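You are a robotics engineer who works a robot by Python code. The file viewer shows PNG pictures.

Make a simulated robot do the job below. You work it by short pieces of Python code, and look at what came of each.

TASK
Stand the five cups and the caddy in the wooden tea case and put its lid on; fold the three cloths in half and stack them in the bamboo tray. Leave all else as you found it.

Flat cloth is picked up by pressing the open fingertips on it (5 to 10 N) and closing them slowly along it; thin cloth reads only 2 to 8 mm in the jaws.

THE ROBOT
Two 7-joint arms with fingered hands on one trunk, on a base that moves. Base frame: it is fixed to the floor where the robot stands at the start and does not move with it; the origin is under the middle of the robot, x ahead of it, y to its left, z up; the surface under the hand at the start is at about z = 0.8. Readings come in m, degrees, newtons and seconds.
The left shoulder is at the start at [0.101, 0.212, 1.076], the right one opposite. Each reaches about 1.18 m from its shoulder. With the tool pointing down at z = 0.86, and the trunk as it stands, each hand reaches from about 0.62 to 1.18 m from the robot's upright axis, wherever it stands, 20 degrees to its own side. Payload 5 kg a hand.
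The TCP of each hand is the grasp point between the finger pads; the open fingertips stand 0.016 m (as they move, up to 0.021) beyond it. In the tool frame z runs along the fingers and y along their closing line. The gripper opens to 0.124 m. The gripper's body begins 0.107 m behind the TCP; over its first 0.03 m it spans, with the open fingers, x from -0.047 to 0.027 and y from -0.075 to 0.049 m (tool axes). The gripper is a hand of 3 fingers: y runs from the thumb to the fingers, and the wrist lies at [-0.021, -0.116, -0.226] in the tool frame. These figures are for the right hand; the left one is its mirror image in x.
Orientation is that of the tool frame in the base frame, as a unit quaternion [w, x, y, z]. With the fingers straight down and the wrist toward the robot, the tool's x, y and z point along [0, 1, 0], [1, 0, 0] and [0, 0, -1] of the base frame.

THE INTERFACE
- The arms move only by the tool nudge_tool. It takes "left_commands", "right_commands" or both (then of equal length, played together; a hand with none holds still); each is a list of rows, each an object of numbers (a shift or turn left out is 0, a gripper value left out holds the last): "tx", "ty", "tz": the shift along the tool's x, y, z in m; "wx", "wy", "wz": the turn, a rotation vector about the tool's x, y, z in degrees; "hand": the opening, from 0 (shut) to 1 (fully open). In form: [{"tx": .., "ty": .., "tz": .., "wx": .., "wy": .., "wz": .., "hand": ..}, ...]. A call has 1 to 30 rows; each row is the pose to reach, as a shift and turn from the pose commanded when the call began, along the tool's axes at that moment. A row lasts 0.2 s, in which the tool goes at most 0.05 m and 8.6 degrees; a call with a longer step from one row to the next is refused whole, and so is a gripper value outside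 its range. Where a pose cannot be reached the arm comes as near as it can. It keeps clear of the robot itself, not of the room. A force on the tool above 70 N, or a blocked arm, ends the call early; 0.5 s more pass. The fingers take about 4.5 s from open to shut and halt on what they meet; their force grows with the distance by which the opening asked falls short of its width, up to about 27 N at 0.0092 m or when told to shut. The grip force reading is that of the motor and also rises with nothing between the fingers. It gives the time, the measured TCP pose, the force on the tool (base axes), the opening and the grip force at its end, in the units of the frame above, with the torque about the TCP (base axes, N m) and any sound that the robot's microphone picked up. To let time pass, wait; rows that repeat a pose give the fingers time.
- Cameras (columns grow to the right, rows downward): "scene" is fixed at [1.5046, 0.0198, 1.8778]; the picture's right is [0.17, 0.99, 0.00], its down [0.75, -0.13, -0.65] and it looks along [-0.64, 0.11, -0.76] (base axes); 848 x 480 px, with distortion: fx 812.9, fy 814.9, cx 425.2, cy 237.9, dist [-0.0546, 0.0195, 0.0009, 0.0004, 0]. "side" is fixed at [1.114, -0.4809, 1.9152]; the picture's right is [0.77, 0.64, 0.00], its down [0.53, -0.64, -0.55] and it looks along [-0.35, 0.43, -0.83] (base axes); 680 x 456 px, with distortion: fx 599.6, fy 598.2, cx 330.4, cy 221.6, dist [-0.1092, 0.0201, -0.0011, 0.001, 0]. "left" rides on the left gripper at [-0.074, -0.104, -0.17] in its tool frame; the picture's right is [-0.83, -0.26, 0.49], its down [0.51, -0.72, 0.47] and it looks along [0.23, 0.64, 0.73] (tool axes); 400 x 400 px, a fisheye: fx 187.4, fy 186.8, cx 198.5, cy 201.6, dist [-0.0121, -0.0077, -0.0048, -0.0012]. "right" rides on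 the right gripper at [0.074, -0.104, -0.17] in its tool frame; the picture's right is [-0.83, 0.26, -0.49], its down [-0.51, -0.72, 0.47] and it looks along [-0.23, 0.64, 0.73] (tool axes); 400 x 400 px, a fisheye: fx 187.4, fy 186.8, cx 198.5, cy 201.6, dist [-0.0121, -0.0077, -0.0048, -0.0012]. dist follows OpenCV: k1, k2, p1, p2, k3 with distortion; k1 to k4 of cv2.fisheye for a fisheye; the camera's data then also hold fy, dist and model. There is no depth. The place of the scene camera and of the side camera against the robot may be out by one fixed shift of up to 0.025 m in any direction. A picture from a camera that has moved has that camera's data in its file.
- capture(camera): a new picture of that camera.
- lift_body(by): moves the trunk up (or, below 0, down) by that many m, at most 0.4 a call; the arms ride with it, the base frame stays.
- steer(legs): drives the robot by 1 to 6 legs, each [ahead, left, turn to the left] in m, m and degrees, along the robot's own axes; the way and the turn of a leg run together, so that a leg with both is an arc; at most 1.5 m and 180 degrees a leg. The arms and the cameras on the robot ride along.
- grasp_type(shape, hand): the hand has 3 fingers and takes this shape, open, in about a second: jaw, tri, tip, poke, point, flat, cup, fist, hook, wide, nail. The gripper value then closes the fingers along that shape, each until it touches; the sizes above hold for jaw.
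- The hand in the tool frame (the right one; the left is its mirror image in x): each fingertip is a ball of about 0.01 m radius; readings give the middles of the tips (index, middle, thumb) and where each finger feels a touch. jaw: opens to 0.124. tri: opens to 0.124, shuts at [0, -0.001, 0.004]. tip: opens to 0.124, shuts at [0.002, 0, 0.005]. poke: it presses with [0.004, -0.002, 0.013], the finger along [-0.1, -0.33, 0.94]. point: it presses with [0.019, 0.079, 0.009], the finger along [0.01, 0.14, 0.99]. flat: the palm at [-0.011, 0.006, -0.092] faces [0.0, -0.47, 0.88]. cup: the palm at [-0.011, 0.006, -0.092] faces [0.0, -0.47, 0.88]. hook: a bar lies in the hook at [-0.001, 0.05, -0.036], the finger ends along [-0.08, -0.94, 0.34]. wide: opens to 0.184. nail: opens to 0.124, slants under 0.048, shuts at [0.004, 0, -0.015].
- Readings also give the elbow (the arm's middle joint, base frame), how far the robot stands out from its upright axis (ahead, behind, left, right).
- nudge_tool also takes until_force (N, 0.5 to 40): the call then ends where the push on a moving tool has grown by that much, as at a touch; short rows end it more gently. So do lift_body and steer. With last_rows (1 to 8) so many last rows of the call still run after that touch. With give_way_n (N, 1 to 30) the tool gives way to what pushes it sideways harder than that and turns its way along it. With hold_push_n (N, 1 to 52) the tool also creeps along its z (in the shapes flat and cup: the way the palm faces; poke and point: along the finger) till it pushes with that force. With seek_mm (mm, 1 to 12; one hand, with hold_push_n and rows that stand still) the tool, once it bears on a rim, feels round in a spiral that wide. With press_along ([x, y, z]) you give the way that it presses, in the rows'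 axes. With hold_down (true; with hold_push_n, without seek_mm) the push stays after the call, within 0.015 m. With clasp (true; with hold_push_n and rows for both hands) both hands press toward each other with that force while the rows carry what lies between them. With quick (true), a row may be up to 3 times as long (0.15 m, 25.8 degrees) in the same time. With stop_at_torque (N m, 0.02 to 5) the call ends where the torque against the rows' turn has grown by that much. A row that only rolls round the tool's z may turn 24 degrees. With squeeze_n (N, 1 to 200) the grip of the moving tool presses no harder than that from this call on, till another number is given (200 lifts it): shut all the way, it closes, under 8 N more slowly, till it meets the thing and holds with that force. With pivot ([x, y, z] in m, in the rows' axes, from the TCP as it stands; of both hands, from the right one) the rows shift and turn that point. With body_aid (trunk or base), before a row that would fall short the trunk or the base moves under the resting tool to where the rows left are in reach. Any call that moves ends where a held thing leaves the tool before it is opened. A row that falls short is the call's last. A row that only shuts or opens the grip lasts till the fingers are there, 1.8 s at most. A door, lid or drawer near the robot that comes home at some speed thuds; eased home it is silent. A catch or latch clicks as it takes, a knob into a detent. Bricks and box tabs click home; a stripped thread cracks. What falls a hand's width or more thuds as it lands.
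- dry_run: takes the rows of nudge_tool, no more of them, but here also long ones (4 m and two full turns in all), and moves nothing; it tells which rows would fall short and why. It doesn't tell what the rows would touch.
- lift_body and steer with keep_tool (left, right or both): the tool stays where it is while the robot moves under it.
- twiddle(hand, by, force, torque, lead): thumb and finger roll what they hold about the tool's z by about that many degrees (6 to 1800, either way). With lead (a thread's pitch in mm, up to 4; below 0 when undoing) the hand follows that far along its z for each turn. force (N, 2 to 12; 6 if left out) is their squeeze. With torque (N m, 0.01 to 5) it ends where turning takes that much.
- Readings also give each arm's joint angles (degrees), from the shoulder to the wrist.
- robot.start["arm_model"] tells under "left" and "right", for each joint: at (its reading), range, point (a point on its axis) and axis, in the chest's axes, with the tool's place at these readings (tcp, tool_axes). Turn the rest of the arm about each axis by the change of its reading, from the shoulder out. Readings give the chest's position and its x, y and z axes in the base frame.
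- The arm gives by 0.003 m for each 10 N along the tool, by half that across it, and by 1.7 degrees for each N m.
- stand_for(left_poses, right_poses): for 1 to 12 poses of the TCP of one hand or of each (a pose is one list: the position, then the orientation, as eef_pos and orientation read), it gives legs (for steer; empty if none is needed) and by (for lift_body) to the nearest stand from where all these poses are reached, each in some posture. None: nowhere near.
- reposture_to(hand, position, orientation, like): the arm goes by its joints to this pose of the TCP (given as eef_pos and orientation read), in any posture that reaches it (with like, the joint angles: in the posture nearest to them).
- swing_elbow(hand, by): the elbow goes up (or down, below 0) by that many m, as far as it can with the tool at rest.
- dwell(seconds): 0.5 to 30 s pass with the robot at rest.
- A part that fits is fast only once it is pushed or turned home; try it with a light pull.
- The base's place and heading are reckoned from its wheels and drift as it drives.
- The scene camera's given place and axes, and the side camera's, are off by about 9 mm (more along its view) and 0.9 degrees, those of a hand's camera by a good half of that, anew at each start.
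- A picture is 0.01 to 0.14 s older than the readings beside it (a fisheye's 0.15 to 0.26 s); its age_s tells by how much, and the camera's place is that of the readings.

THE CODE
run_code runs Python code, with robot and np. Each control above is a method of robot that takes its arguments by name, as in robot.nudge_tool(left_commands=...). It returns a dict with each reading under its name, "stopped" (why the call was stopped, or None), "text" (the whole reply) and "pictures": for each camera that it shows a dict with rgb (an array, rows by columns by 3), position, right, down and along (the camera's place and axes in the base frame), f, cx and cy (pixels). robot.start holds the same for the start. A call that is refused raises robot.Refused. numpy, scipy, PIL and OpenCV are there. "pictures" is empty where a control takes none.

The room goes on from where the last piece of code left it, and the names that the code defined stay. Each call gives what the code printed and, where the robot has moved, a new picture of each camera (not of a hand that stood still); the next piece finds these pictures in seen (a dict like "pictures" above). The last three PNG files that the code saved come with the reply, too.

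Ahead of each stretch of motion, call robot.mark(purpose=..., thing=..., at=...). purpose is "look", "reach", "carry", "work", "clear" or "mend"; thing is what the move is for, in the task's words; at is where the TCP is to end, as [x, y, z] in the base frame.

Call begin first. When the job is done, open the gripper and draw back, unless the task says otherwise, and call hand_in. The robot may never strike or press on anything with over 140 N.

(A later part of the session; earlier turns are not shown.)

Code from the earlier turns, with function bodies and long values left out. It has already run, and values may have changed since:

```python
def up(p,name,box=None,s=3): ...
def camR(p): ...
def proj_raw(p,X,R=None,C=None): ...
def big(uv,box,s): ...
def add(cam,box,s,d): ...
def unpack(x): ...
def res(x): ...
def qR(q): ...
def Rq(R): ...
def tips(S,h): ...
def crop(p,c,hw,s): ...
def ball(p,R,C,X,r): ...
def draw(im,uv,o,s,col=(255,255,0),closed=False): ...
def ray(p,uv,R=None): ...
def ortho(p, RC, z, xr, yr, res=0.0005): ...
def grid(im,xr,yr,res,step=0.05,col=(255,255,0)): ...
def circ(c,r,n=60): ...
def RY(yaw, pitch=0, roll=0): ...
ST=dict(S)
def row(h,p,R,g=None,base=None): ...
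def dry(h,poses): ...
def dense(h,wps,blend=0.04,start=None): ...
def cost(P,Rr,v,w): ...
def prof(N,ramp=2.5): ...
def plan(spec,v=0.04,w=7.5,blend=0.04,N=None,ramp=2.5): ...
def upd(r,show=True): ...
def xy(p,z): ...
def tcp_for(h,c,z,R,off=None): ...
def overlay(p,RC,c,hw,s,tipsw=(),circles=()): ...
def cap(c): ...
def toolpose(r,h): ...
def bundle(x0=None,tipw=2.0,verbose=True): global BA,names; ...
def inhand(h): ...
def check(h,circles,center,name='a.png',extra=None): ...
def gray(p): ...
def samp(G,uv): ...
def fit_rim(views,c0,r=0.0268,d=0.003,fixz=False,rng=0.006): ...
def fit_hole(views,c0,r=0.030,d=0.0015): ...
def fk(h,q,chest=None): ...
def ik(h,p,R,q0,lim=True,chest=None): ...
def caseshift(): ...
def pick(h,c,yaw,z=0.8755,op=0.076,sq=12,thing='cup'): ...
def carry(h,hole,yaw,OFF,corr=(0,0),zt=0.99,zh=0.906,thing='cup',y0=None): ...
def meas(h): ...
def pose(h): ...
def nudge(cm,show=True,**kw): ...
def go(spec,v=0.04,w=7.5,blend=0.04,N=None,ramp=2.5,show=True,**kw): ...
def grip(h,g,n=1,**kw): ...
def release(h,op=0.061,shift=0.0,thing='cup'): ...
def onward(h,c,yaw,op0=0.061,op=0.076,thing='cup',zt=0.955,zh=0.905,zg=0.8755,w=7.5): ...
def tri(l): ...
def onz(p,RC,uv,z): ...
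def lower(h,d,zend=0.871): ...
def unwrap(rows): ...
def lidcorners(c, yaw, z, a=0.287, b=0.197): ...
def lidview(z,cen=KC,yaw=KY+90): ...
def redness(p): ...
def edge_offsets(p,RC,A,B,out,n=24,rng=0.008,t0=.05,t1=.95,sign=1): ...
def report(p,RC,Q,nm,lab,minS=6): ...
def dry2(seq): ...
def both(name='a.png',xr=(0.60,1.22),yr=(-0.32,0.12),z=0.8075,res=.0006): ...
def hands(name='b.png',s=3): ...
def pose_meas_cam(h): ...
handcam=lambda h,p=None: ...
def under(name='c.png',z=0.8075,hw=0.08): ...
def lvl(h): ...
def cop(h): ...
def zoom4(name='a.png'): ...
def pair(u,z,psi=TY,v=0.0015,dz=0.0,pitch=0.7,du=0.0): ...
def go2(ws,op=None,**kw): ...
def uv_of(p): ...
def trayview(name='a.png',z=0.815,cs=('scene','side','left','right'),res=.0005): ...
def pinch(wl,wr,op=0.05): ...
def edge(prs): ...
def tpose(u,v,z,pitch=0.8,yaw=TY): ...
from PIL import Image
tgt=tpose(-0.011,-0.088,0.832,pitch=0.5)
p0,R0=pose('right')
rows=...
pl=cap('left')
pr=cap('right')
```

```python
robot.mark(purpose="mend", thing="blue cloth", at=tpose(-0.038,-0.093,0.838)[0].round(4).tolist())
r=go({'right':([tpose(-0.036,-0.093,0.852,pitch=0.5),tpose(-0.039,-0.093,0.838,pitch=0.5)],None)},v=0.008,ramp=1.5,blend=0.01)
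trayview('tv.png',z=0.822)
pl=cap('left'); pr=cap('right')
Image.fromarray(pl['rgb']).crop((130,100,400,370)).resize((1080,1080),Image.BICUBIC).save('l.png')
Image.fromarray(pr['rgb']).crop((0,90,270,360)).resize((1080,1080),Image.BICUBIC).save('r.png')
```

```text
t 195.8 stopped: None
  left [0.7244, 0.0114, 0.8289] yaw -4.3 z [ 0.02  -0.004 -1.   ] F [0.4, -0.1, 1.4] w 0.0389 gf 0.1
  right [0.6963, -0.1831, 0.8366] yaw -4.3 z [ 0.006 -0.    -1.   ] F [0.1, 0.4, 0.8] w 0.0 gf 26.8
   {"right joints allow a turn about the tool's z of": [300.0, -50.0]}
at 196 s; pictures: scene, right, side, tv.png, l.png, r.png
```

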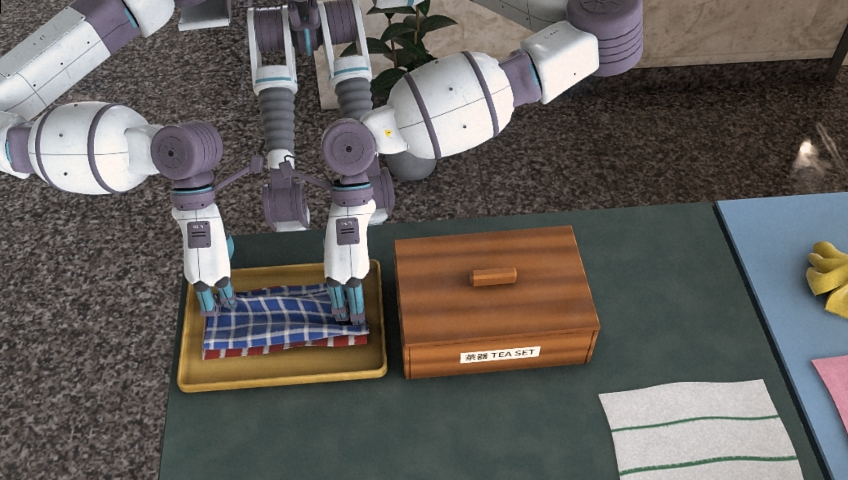

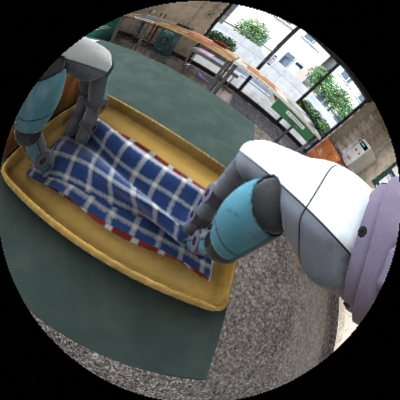

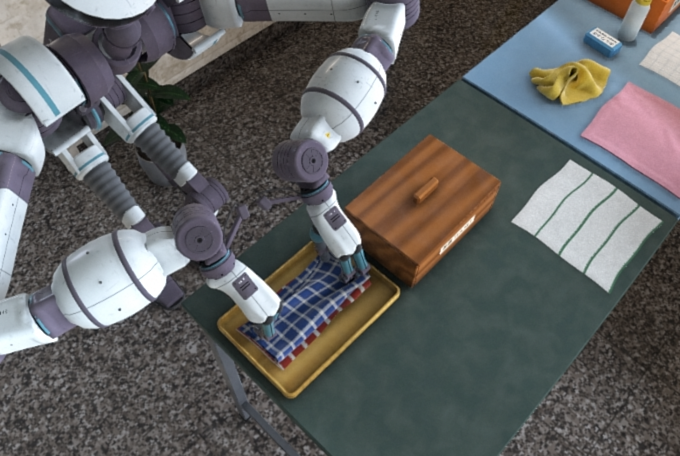

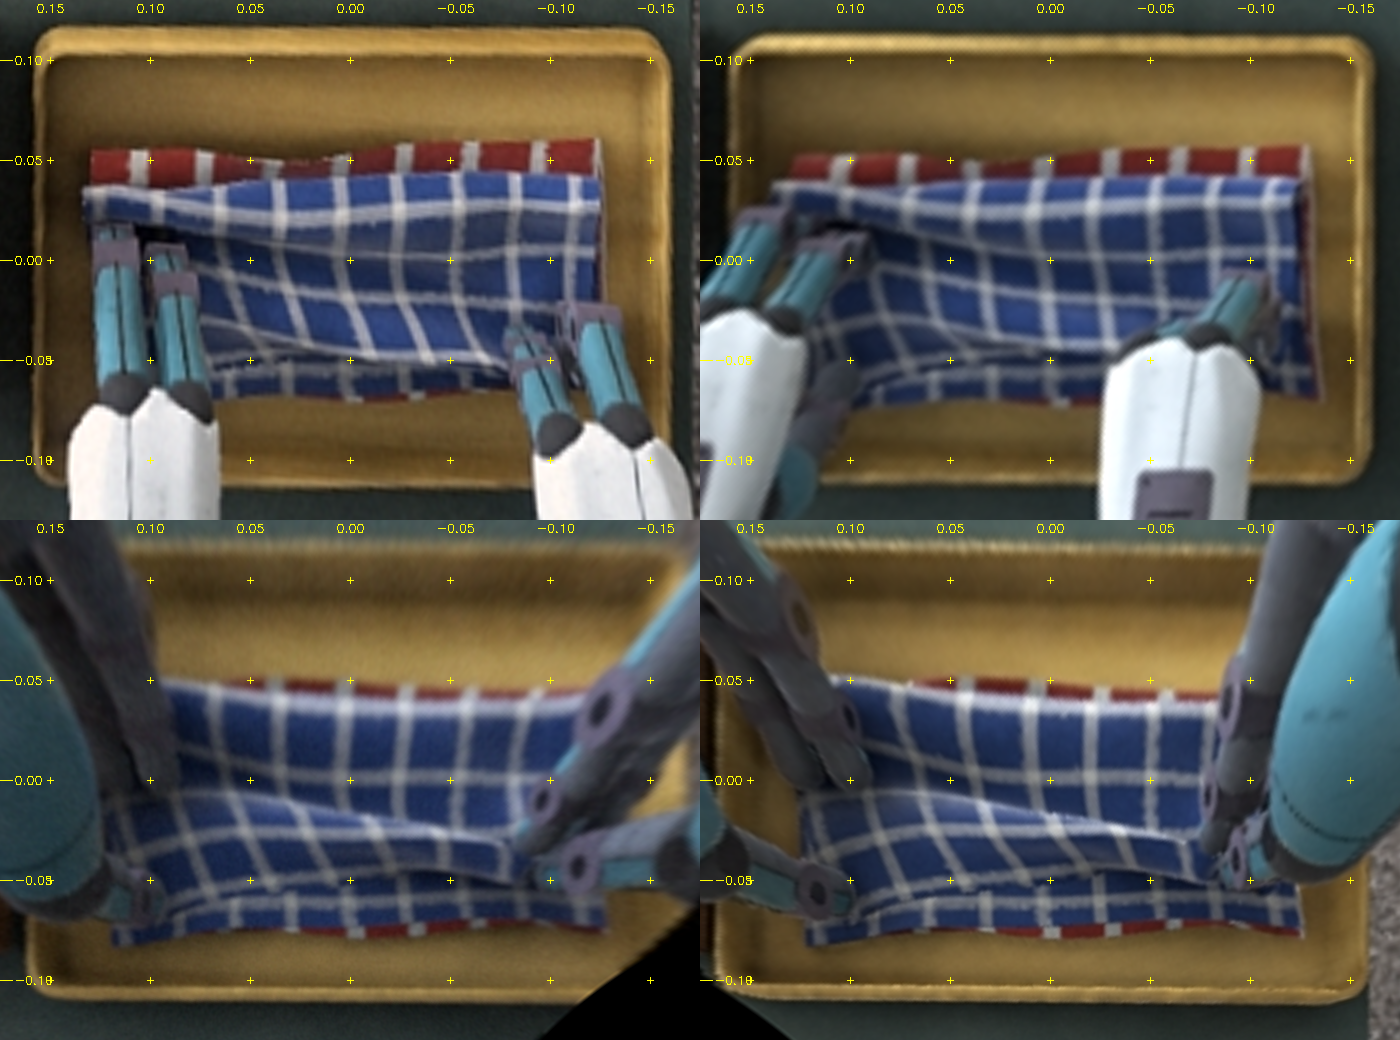

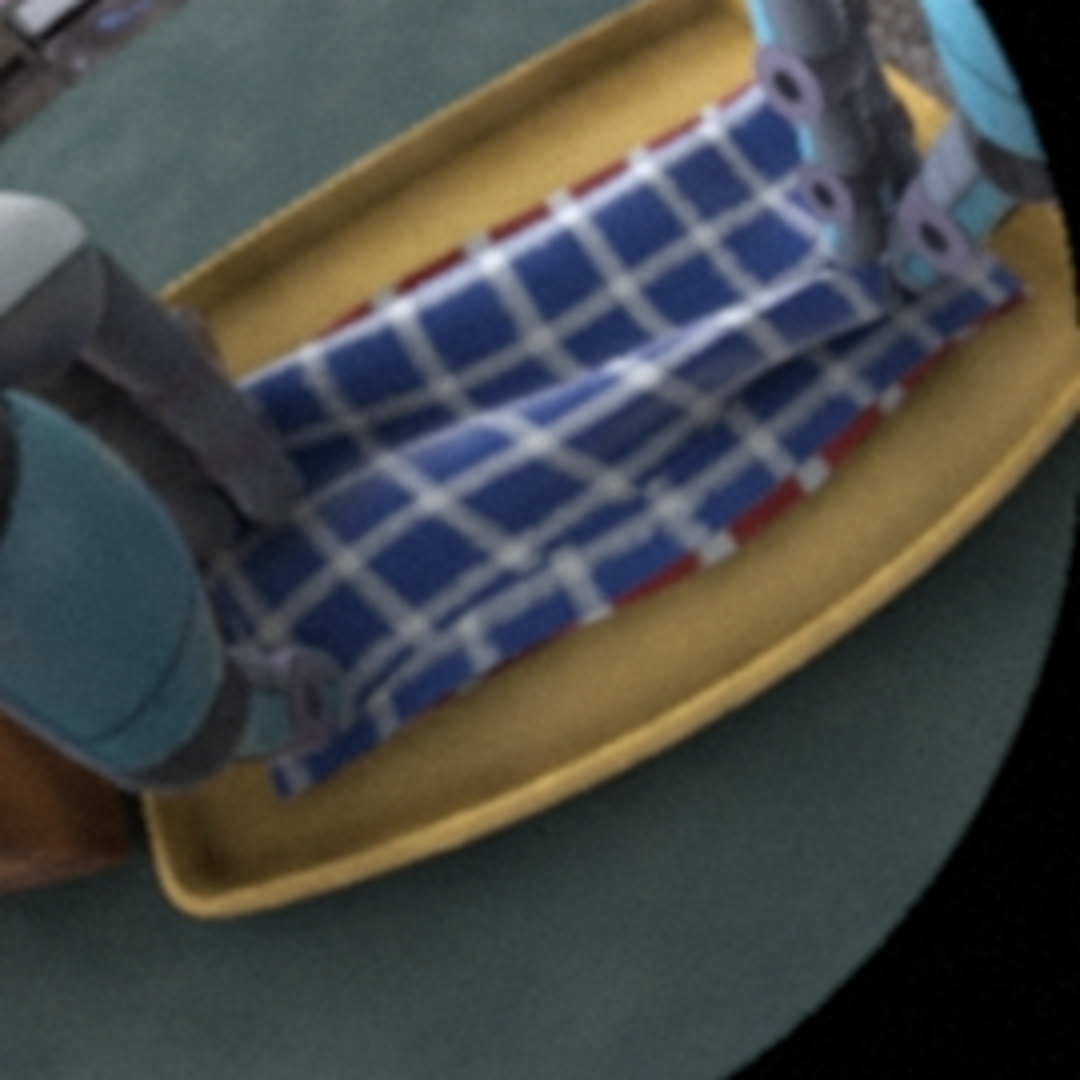

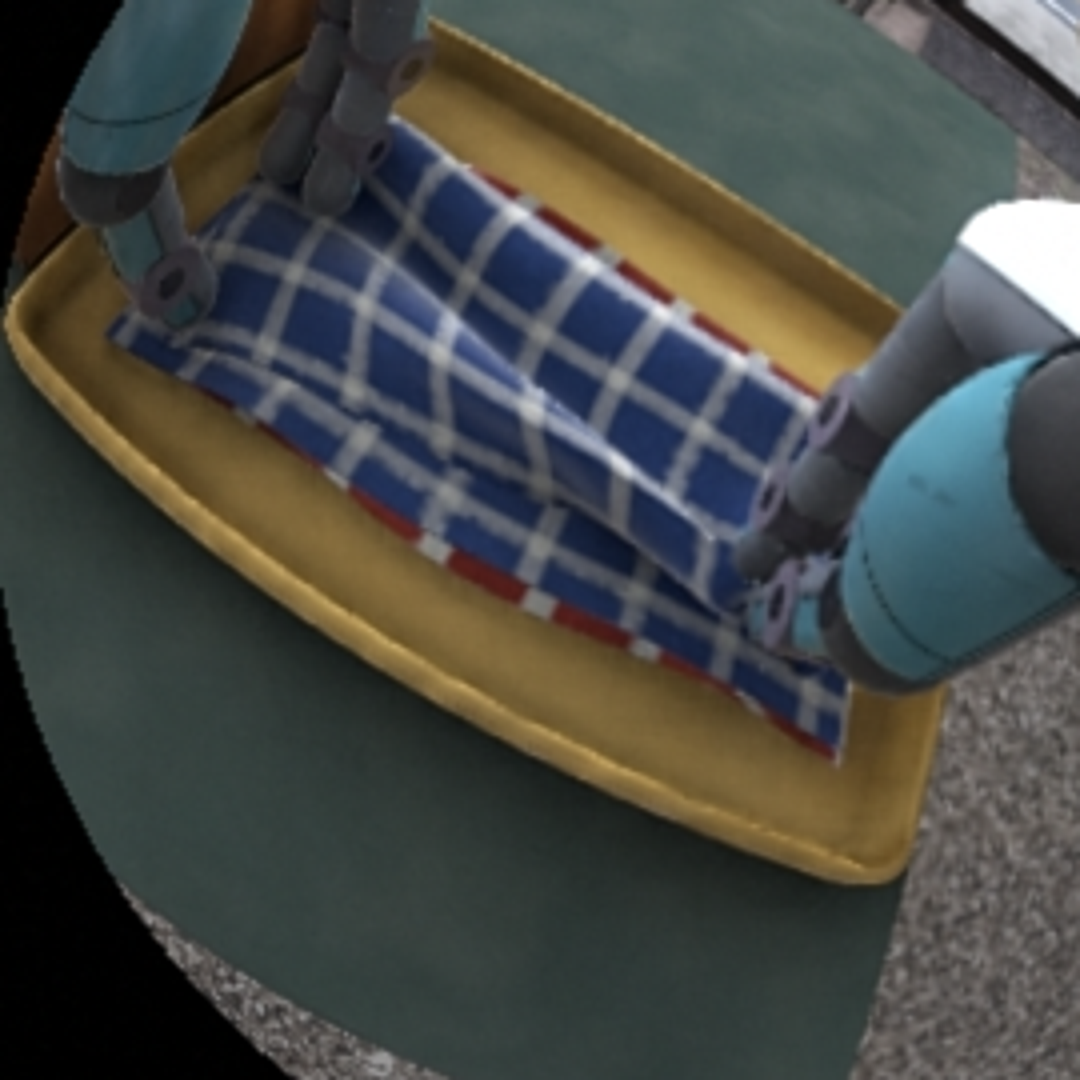

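```python
robot.mark(purpose="mend", thing="blue cloth", at=tpose(-0.058,-0.092,0.832)[0].round(4).tolist())
r=go({'right':([tpose(-0.046,-0.093,0.845,pitch=0.5),tpose(-0.062,-0.093,0.843,pitch=0.5),tpose(-0.059,-0.092,0.8325,pitch=0.5)],None)},v=0.008,ramp=1.5,blend=0.008)
trayview('tv.png',z=0.822)
pl=cap('left'); pr=cap('right')
Image.fromarray(pl['rgb']).crop((130,100,400,370)).resize((1080,1080),Image.BICUBIC).save('l.png')
Image.fromarray(pr['rgb']).crop((0,90,270,360)).resize((1080,1080),Image.BICUBIC).save('r.png')
```

```text
t 197.3 stopped: None
  left [0.7242, 0.0114, 0.8289] yaw -4.3 z [ 0.02  -0.004 -1.   ] F [0.1, -0.2, 0.8] w 0.0413 gf 0.0
  right [0.6752, -0.1802, 0.8323] yaw -4.3 z [ 0.006 -0.    -1.   ] F [-0.7, 0.4, 3.5] w 0.0 gf 27.3
   {"right joints allow a turn about the tool's z of": [50.0, -50.0]}
at 197 s; pictures: scene, right, side, tv.png, l.png, r.png
```

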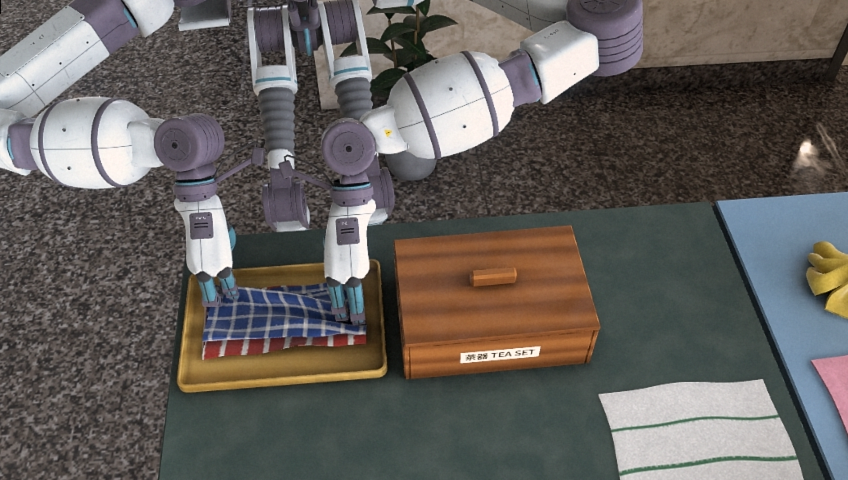

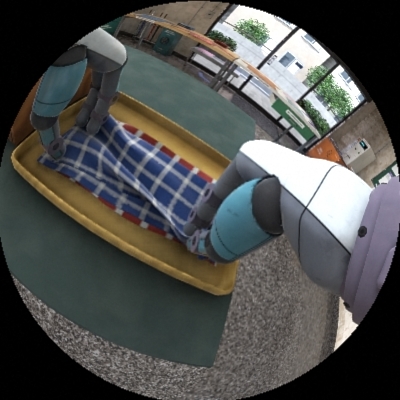

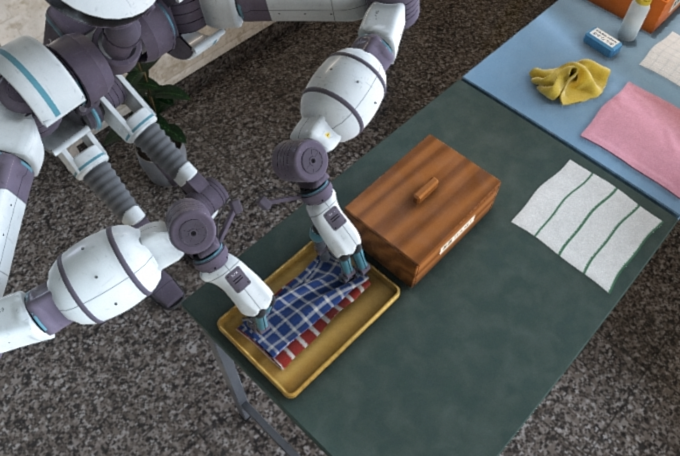

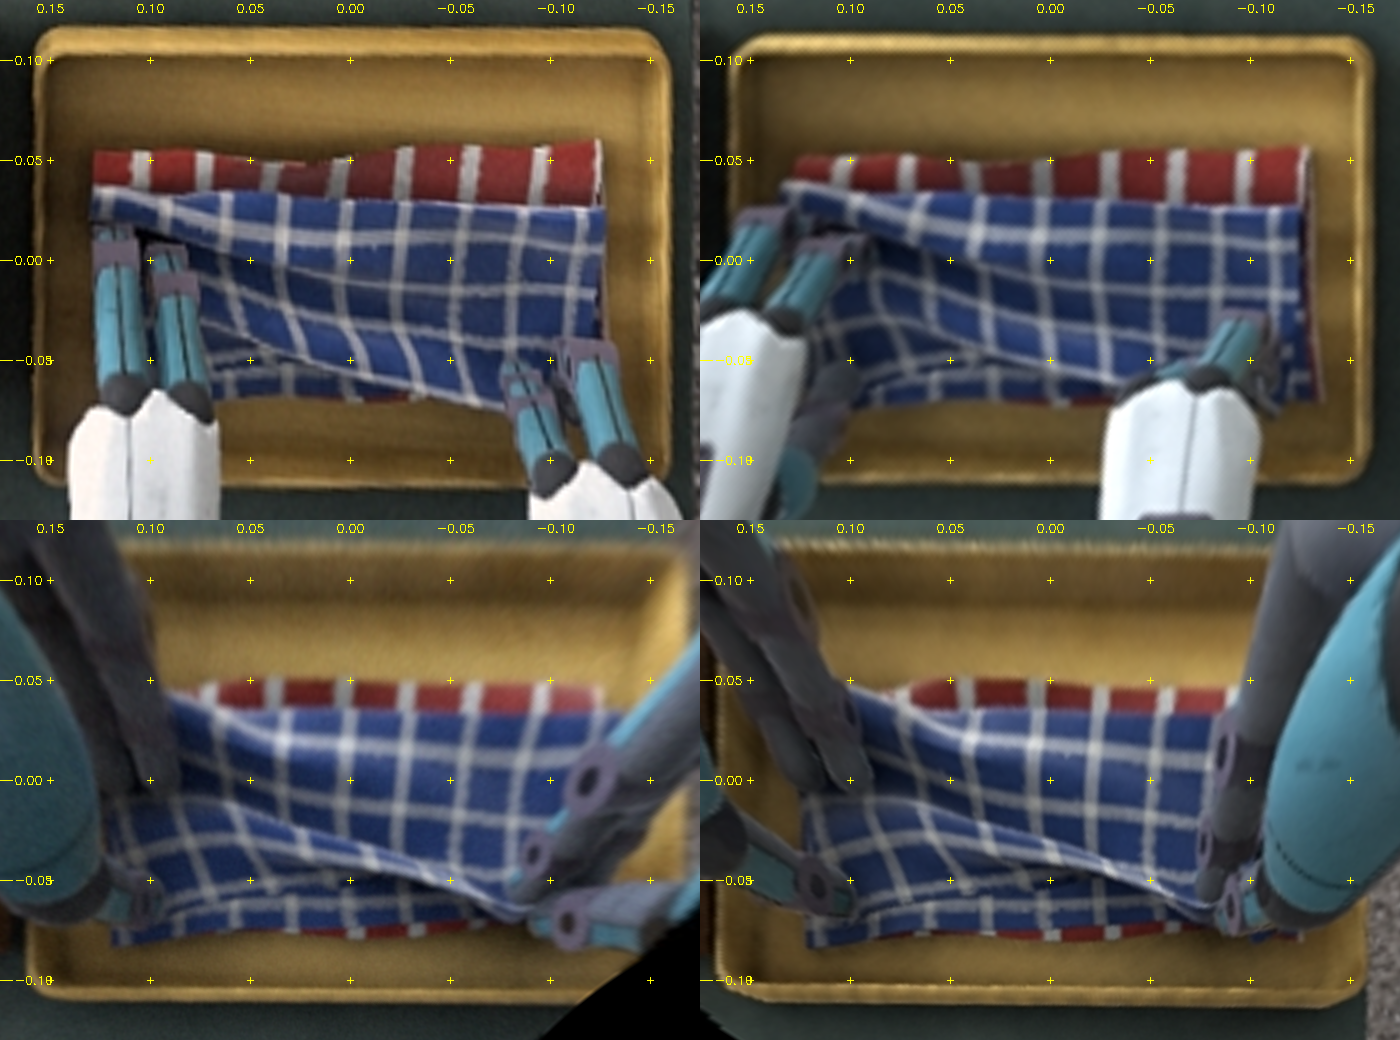

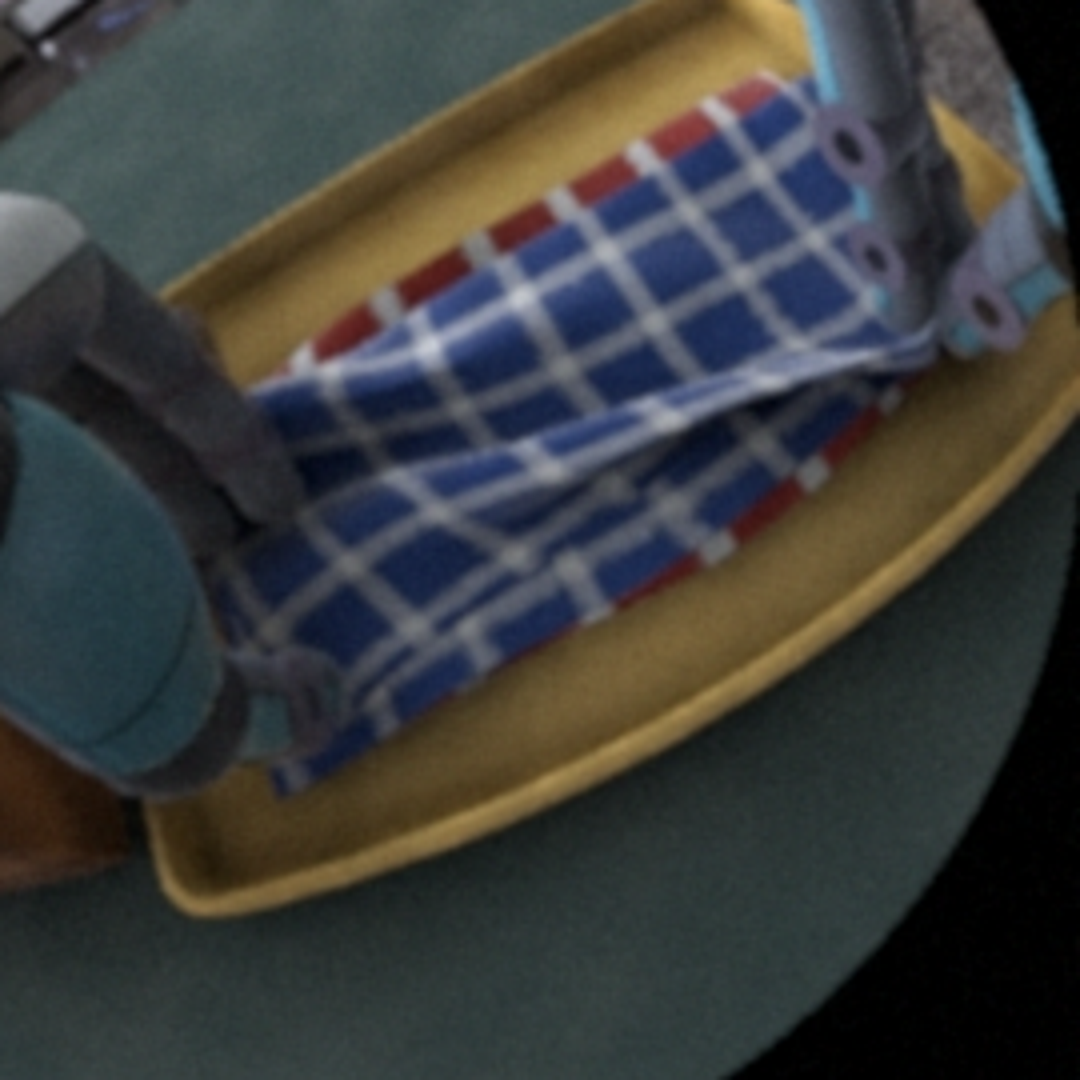

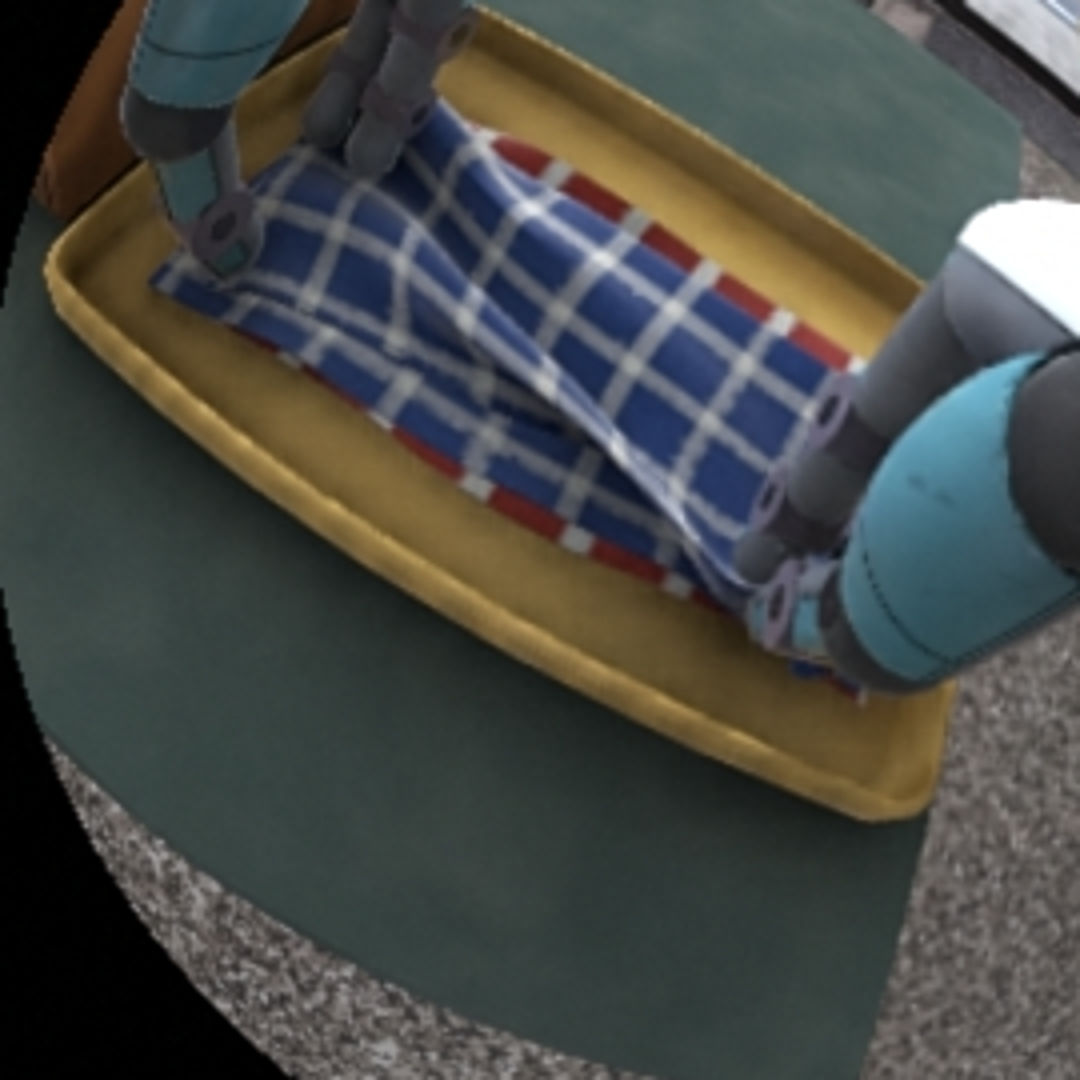

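```python
robot.mark(purpose="mend", thing="blue cloth", at=tpose(-0.060,-0.093,0.862)[0].round(4).tolist())
r=go({'right':([tpose(-0.060,-0.093,0.862,pitch=0.5)],None)},v=0.009,ramp=1.5,blend=0.008)
def lr():
    pl=cap('left'); pr=cap('right')
    Image.fromarray(pl['rgb']).crop((130,100,400,370)).resize((1080,1080),Image.BICUBIC).save('l.png')
    Image.fromarray(pr['rgb']).crop((0,90,270,360)).resize((1080,1080),Image.BICUBIC).save('r.png')
trayview('tv.png',z=0.822); lr()
```

```text
t 198.8 stopped: None
  left [0.7243, 0.0113, 0.8289] yaw -4.3 z [ 0.02  -0.004 -1.   ] F [0.1, -0.2, 1.5] w 0.0389 gf 0.0
  right [0.6751, -0.1813, 0.8607] yaw -4.3 z [ 0.006 -0.    -1.   ] F [0.1, 1.0, 0.1] w 0.0 gf 26.5
   {"right joints allow a turn about the tool's z of": [300.0, -50.0]}
at 199 s; pictures: scene, right, side, tv.png, l.png, r.png
```

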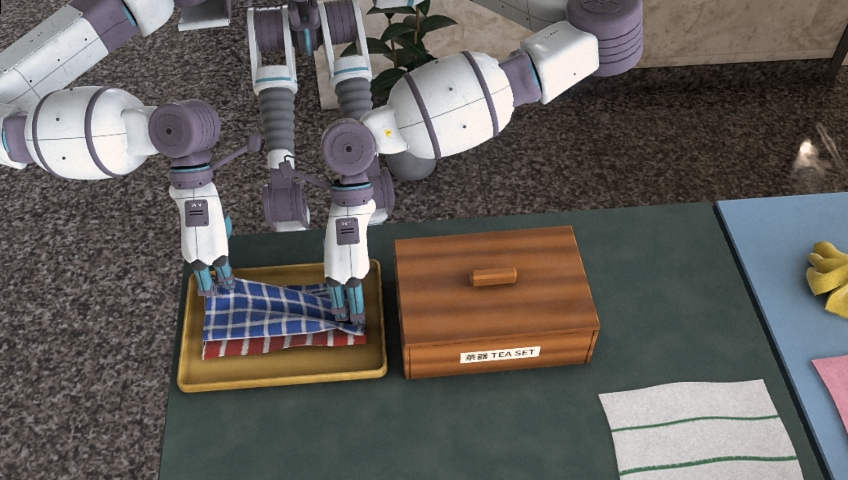

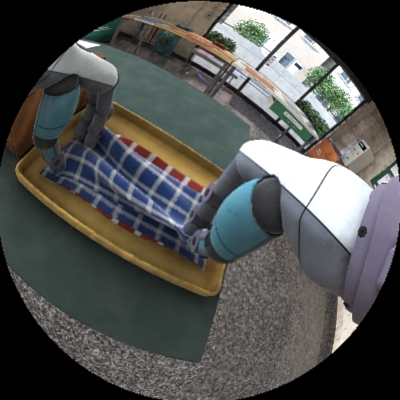

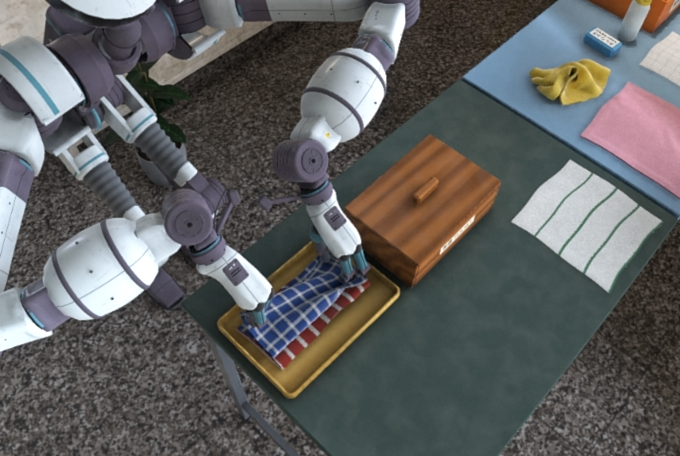

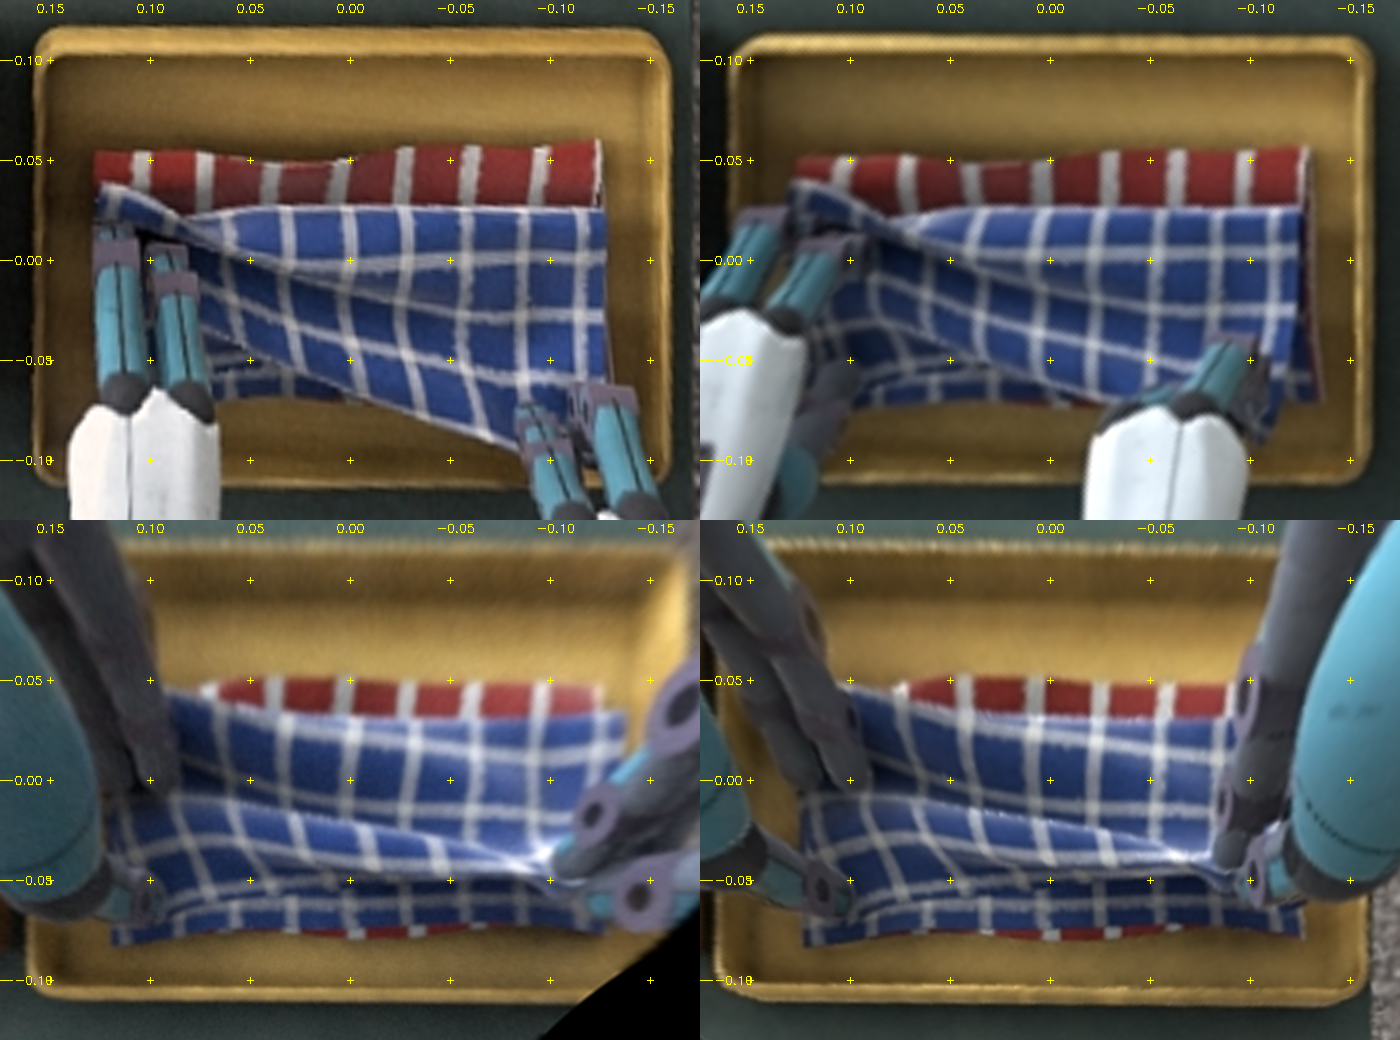

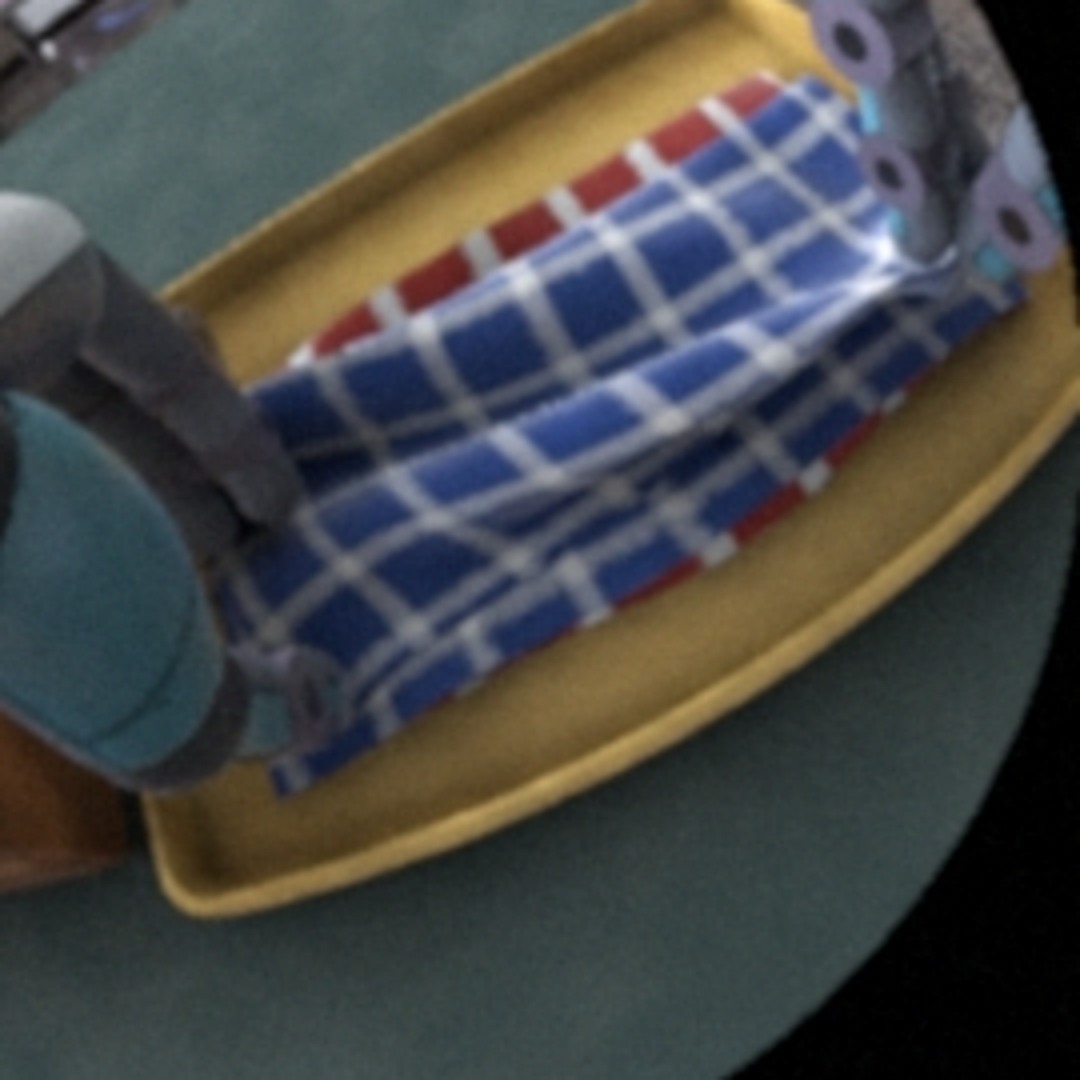

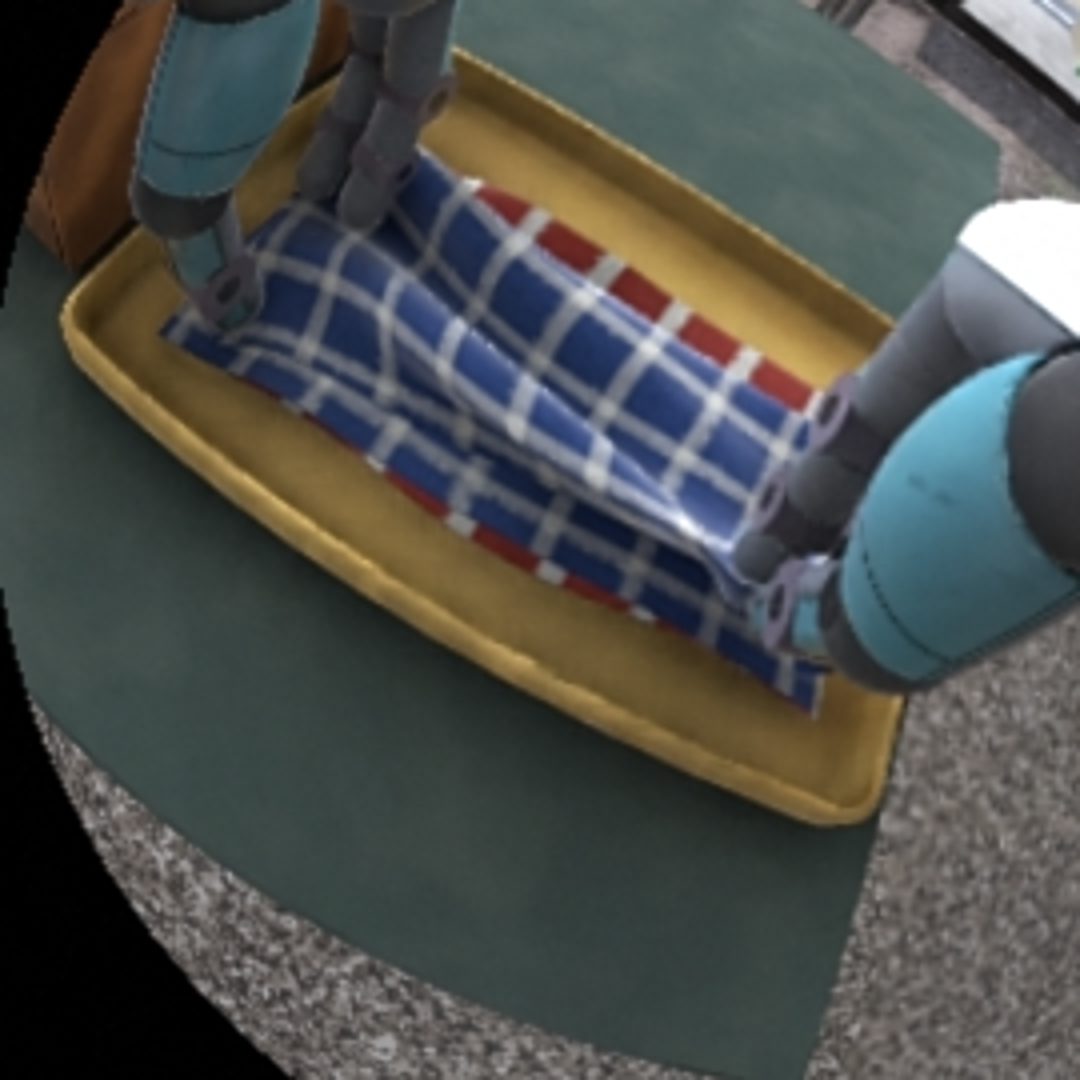

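```python
robot.mark(purpose="mend", thing="blue cloth", at=tpose(-0.036,-0.092,0.8355)[0].round(4).tolist())
r=go({'right':([tpose(-0.060,-0.093,0.843,pitch=0.5),tpose(-0.036,-0.092,0.8355,pitch=0.5)],None)},v=0.008,ramp=1.5,blend=0.008)
trayview('tv.png',z=0.822); lr()
```

```text
t 200.6 stopped: None
  left [0.7243, 0.0113, 0.8289] yaw -4.2 z [ 0.02  -0.004 -1.   ] F [0.3, 0.0, 1.5] w 0.0383 gf 0.1
  right [0.6988, -0.1817, 0.8347] yaw -4.3 z [ 0.003 -0.    -1.   ] F [-0.4, 0.3, 0.7] w 0.0 gf 26.7
   {"right joints allow a turn about the tool's z of": [300.0, -50.0]}
at 201 s; pictures: scene, right, side, tv.png, l.png, r.png
```

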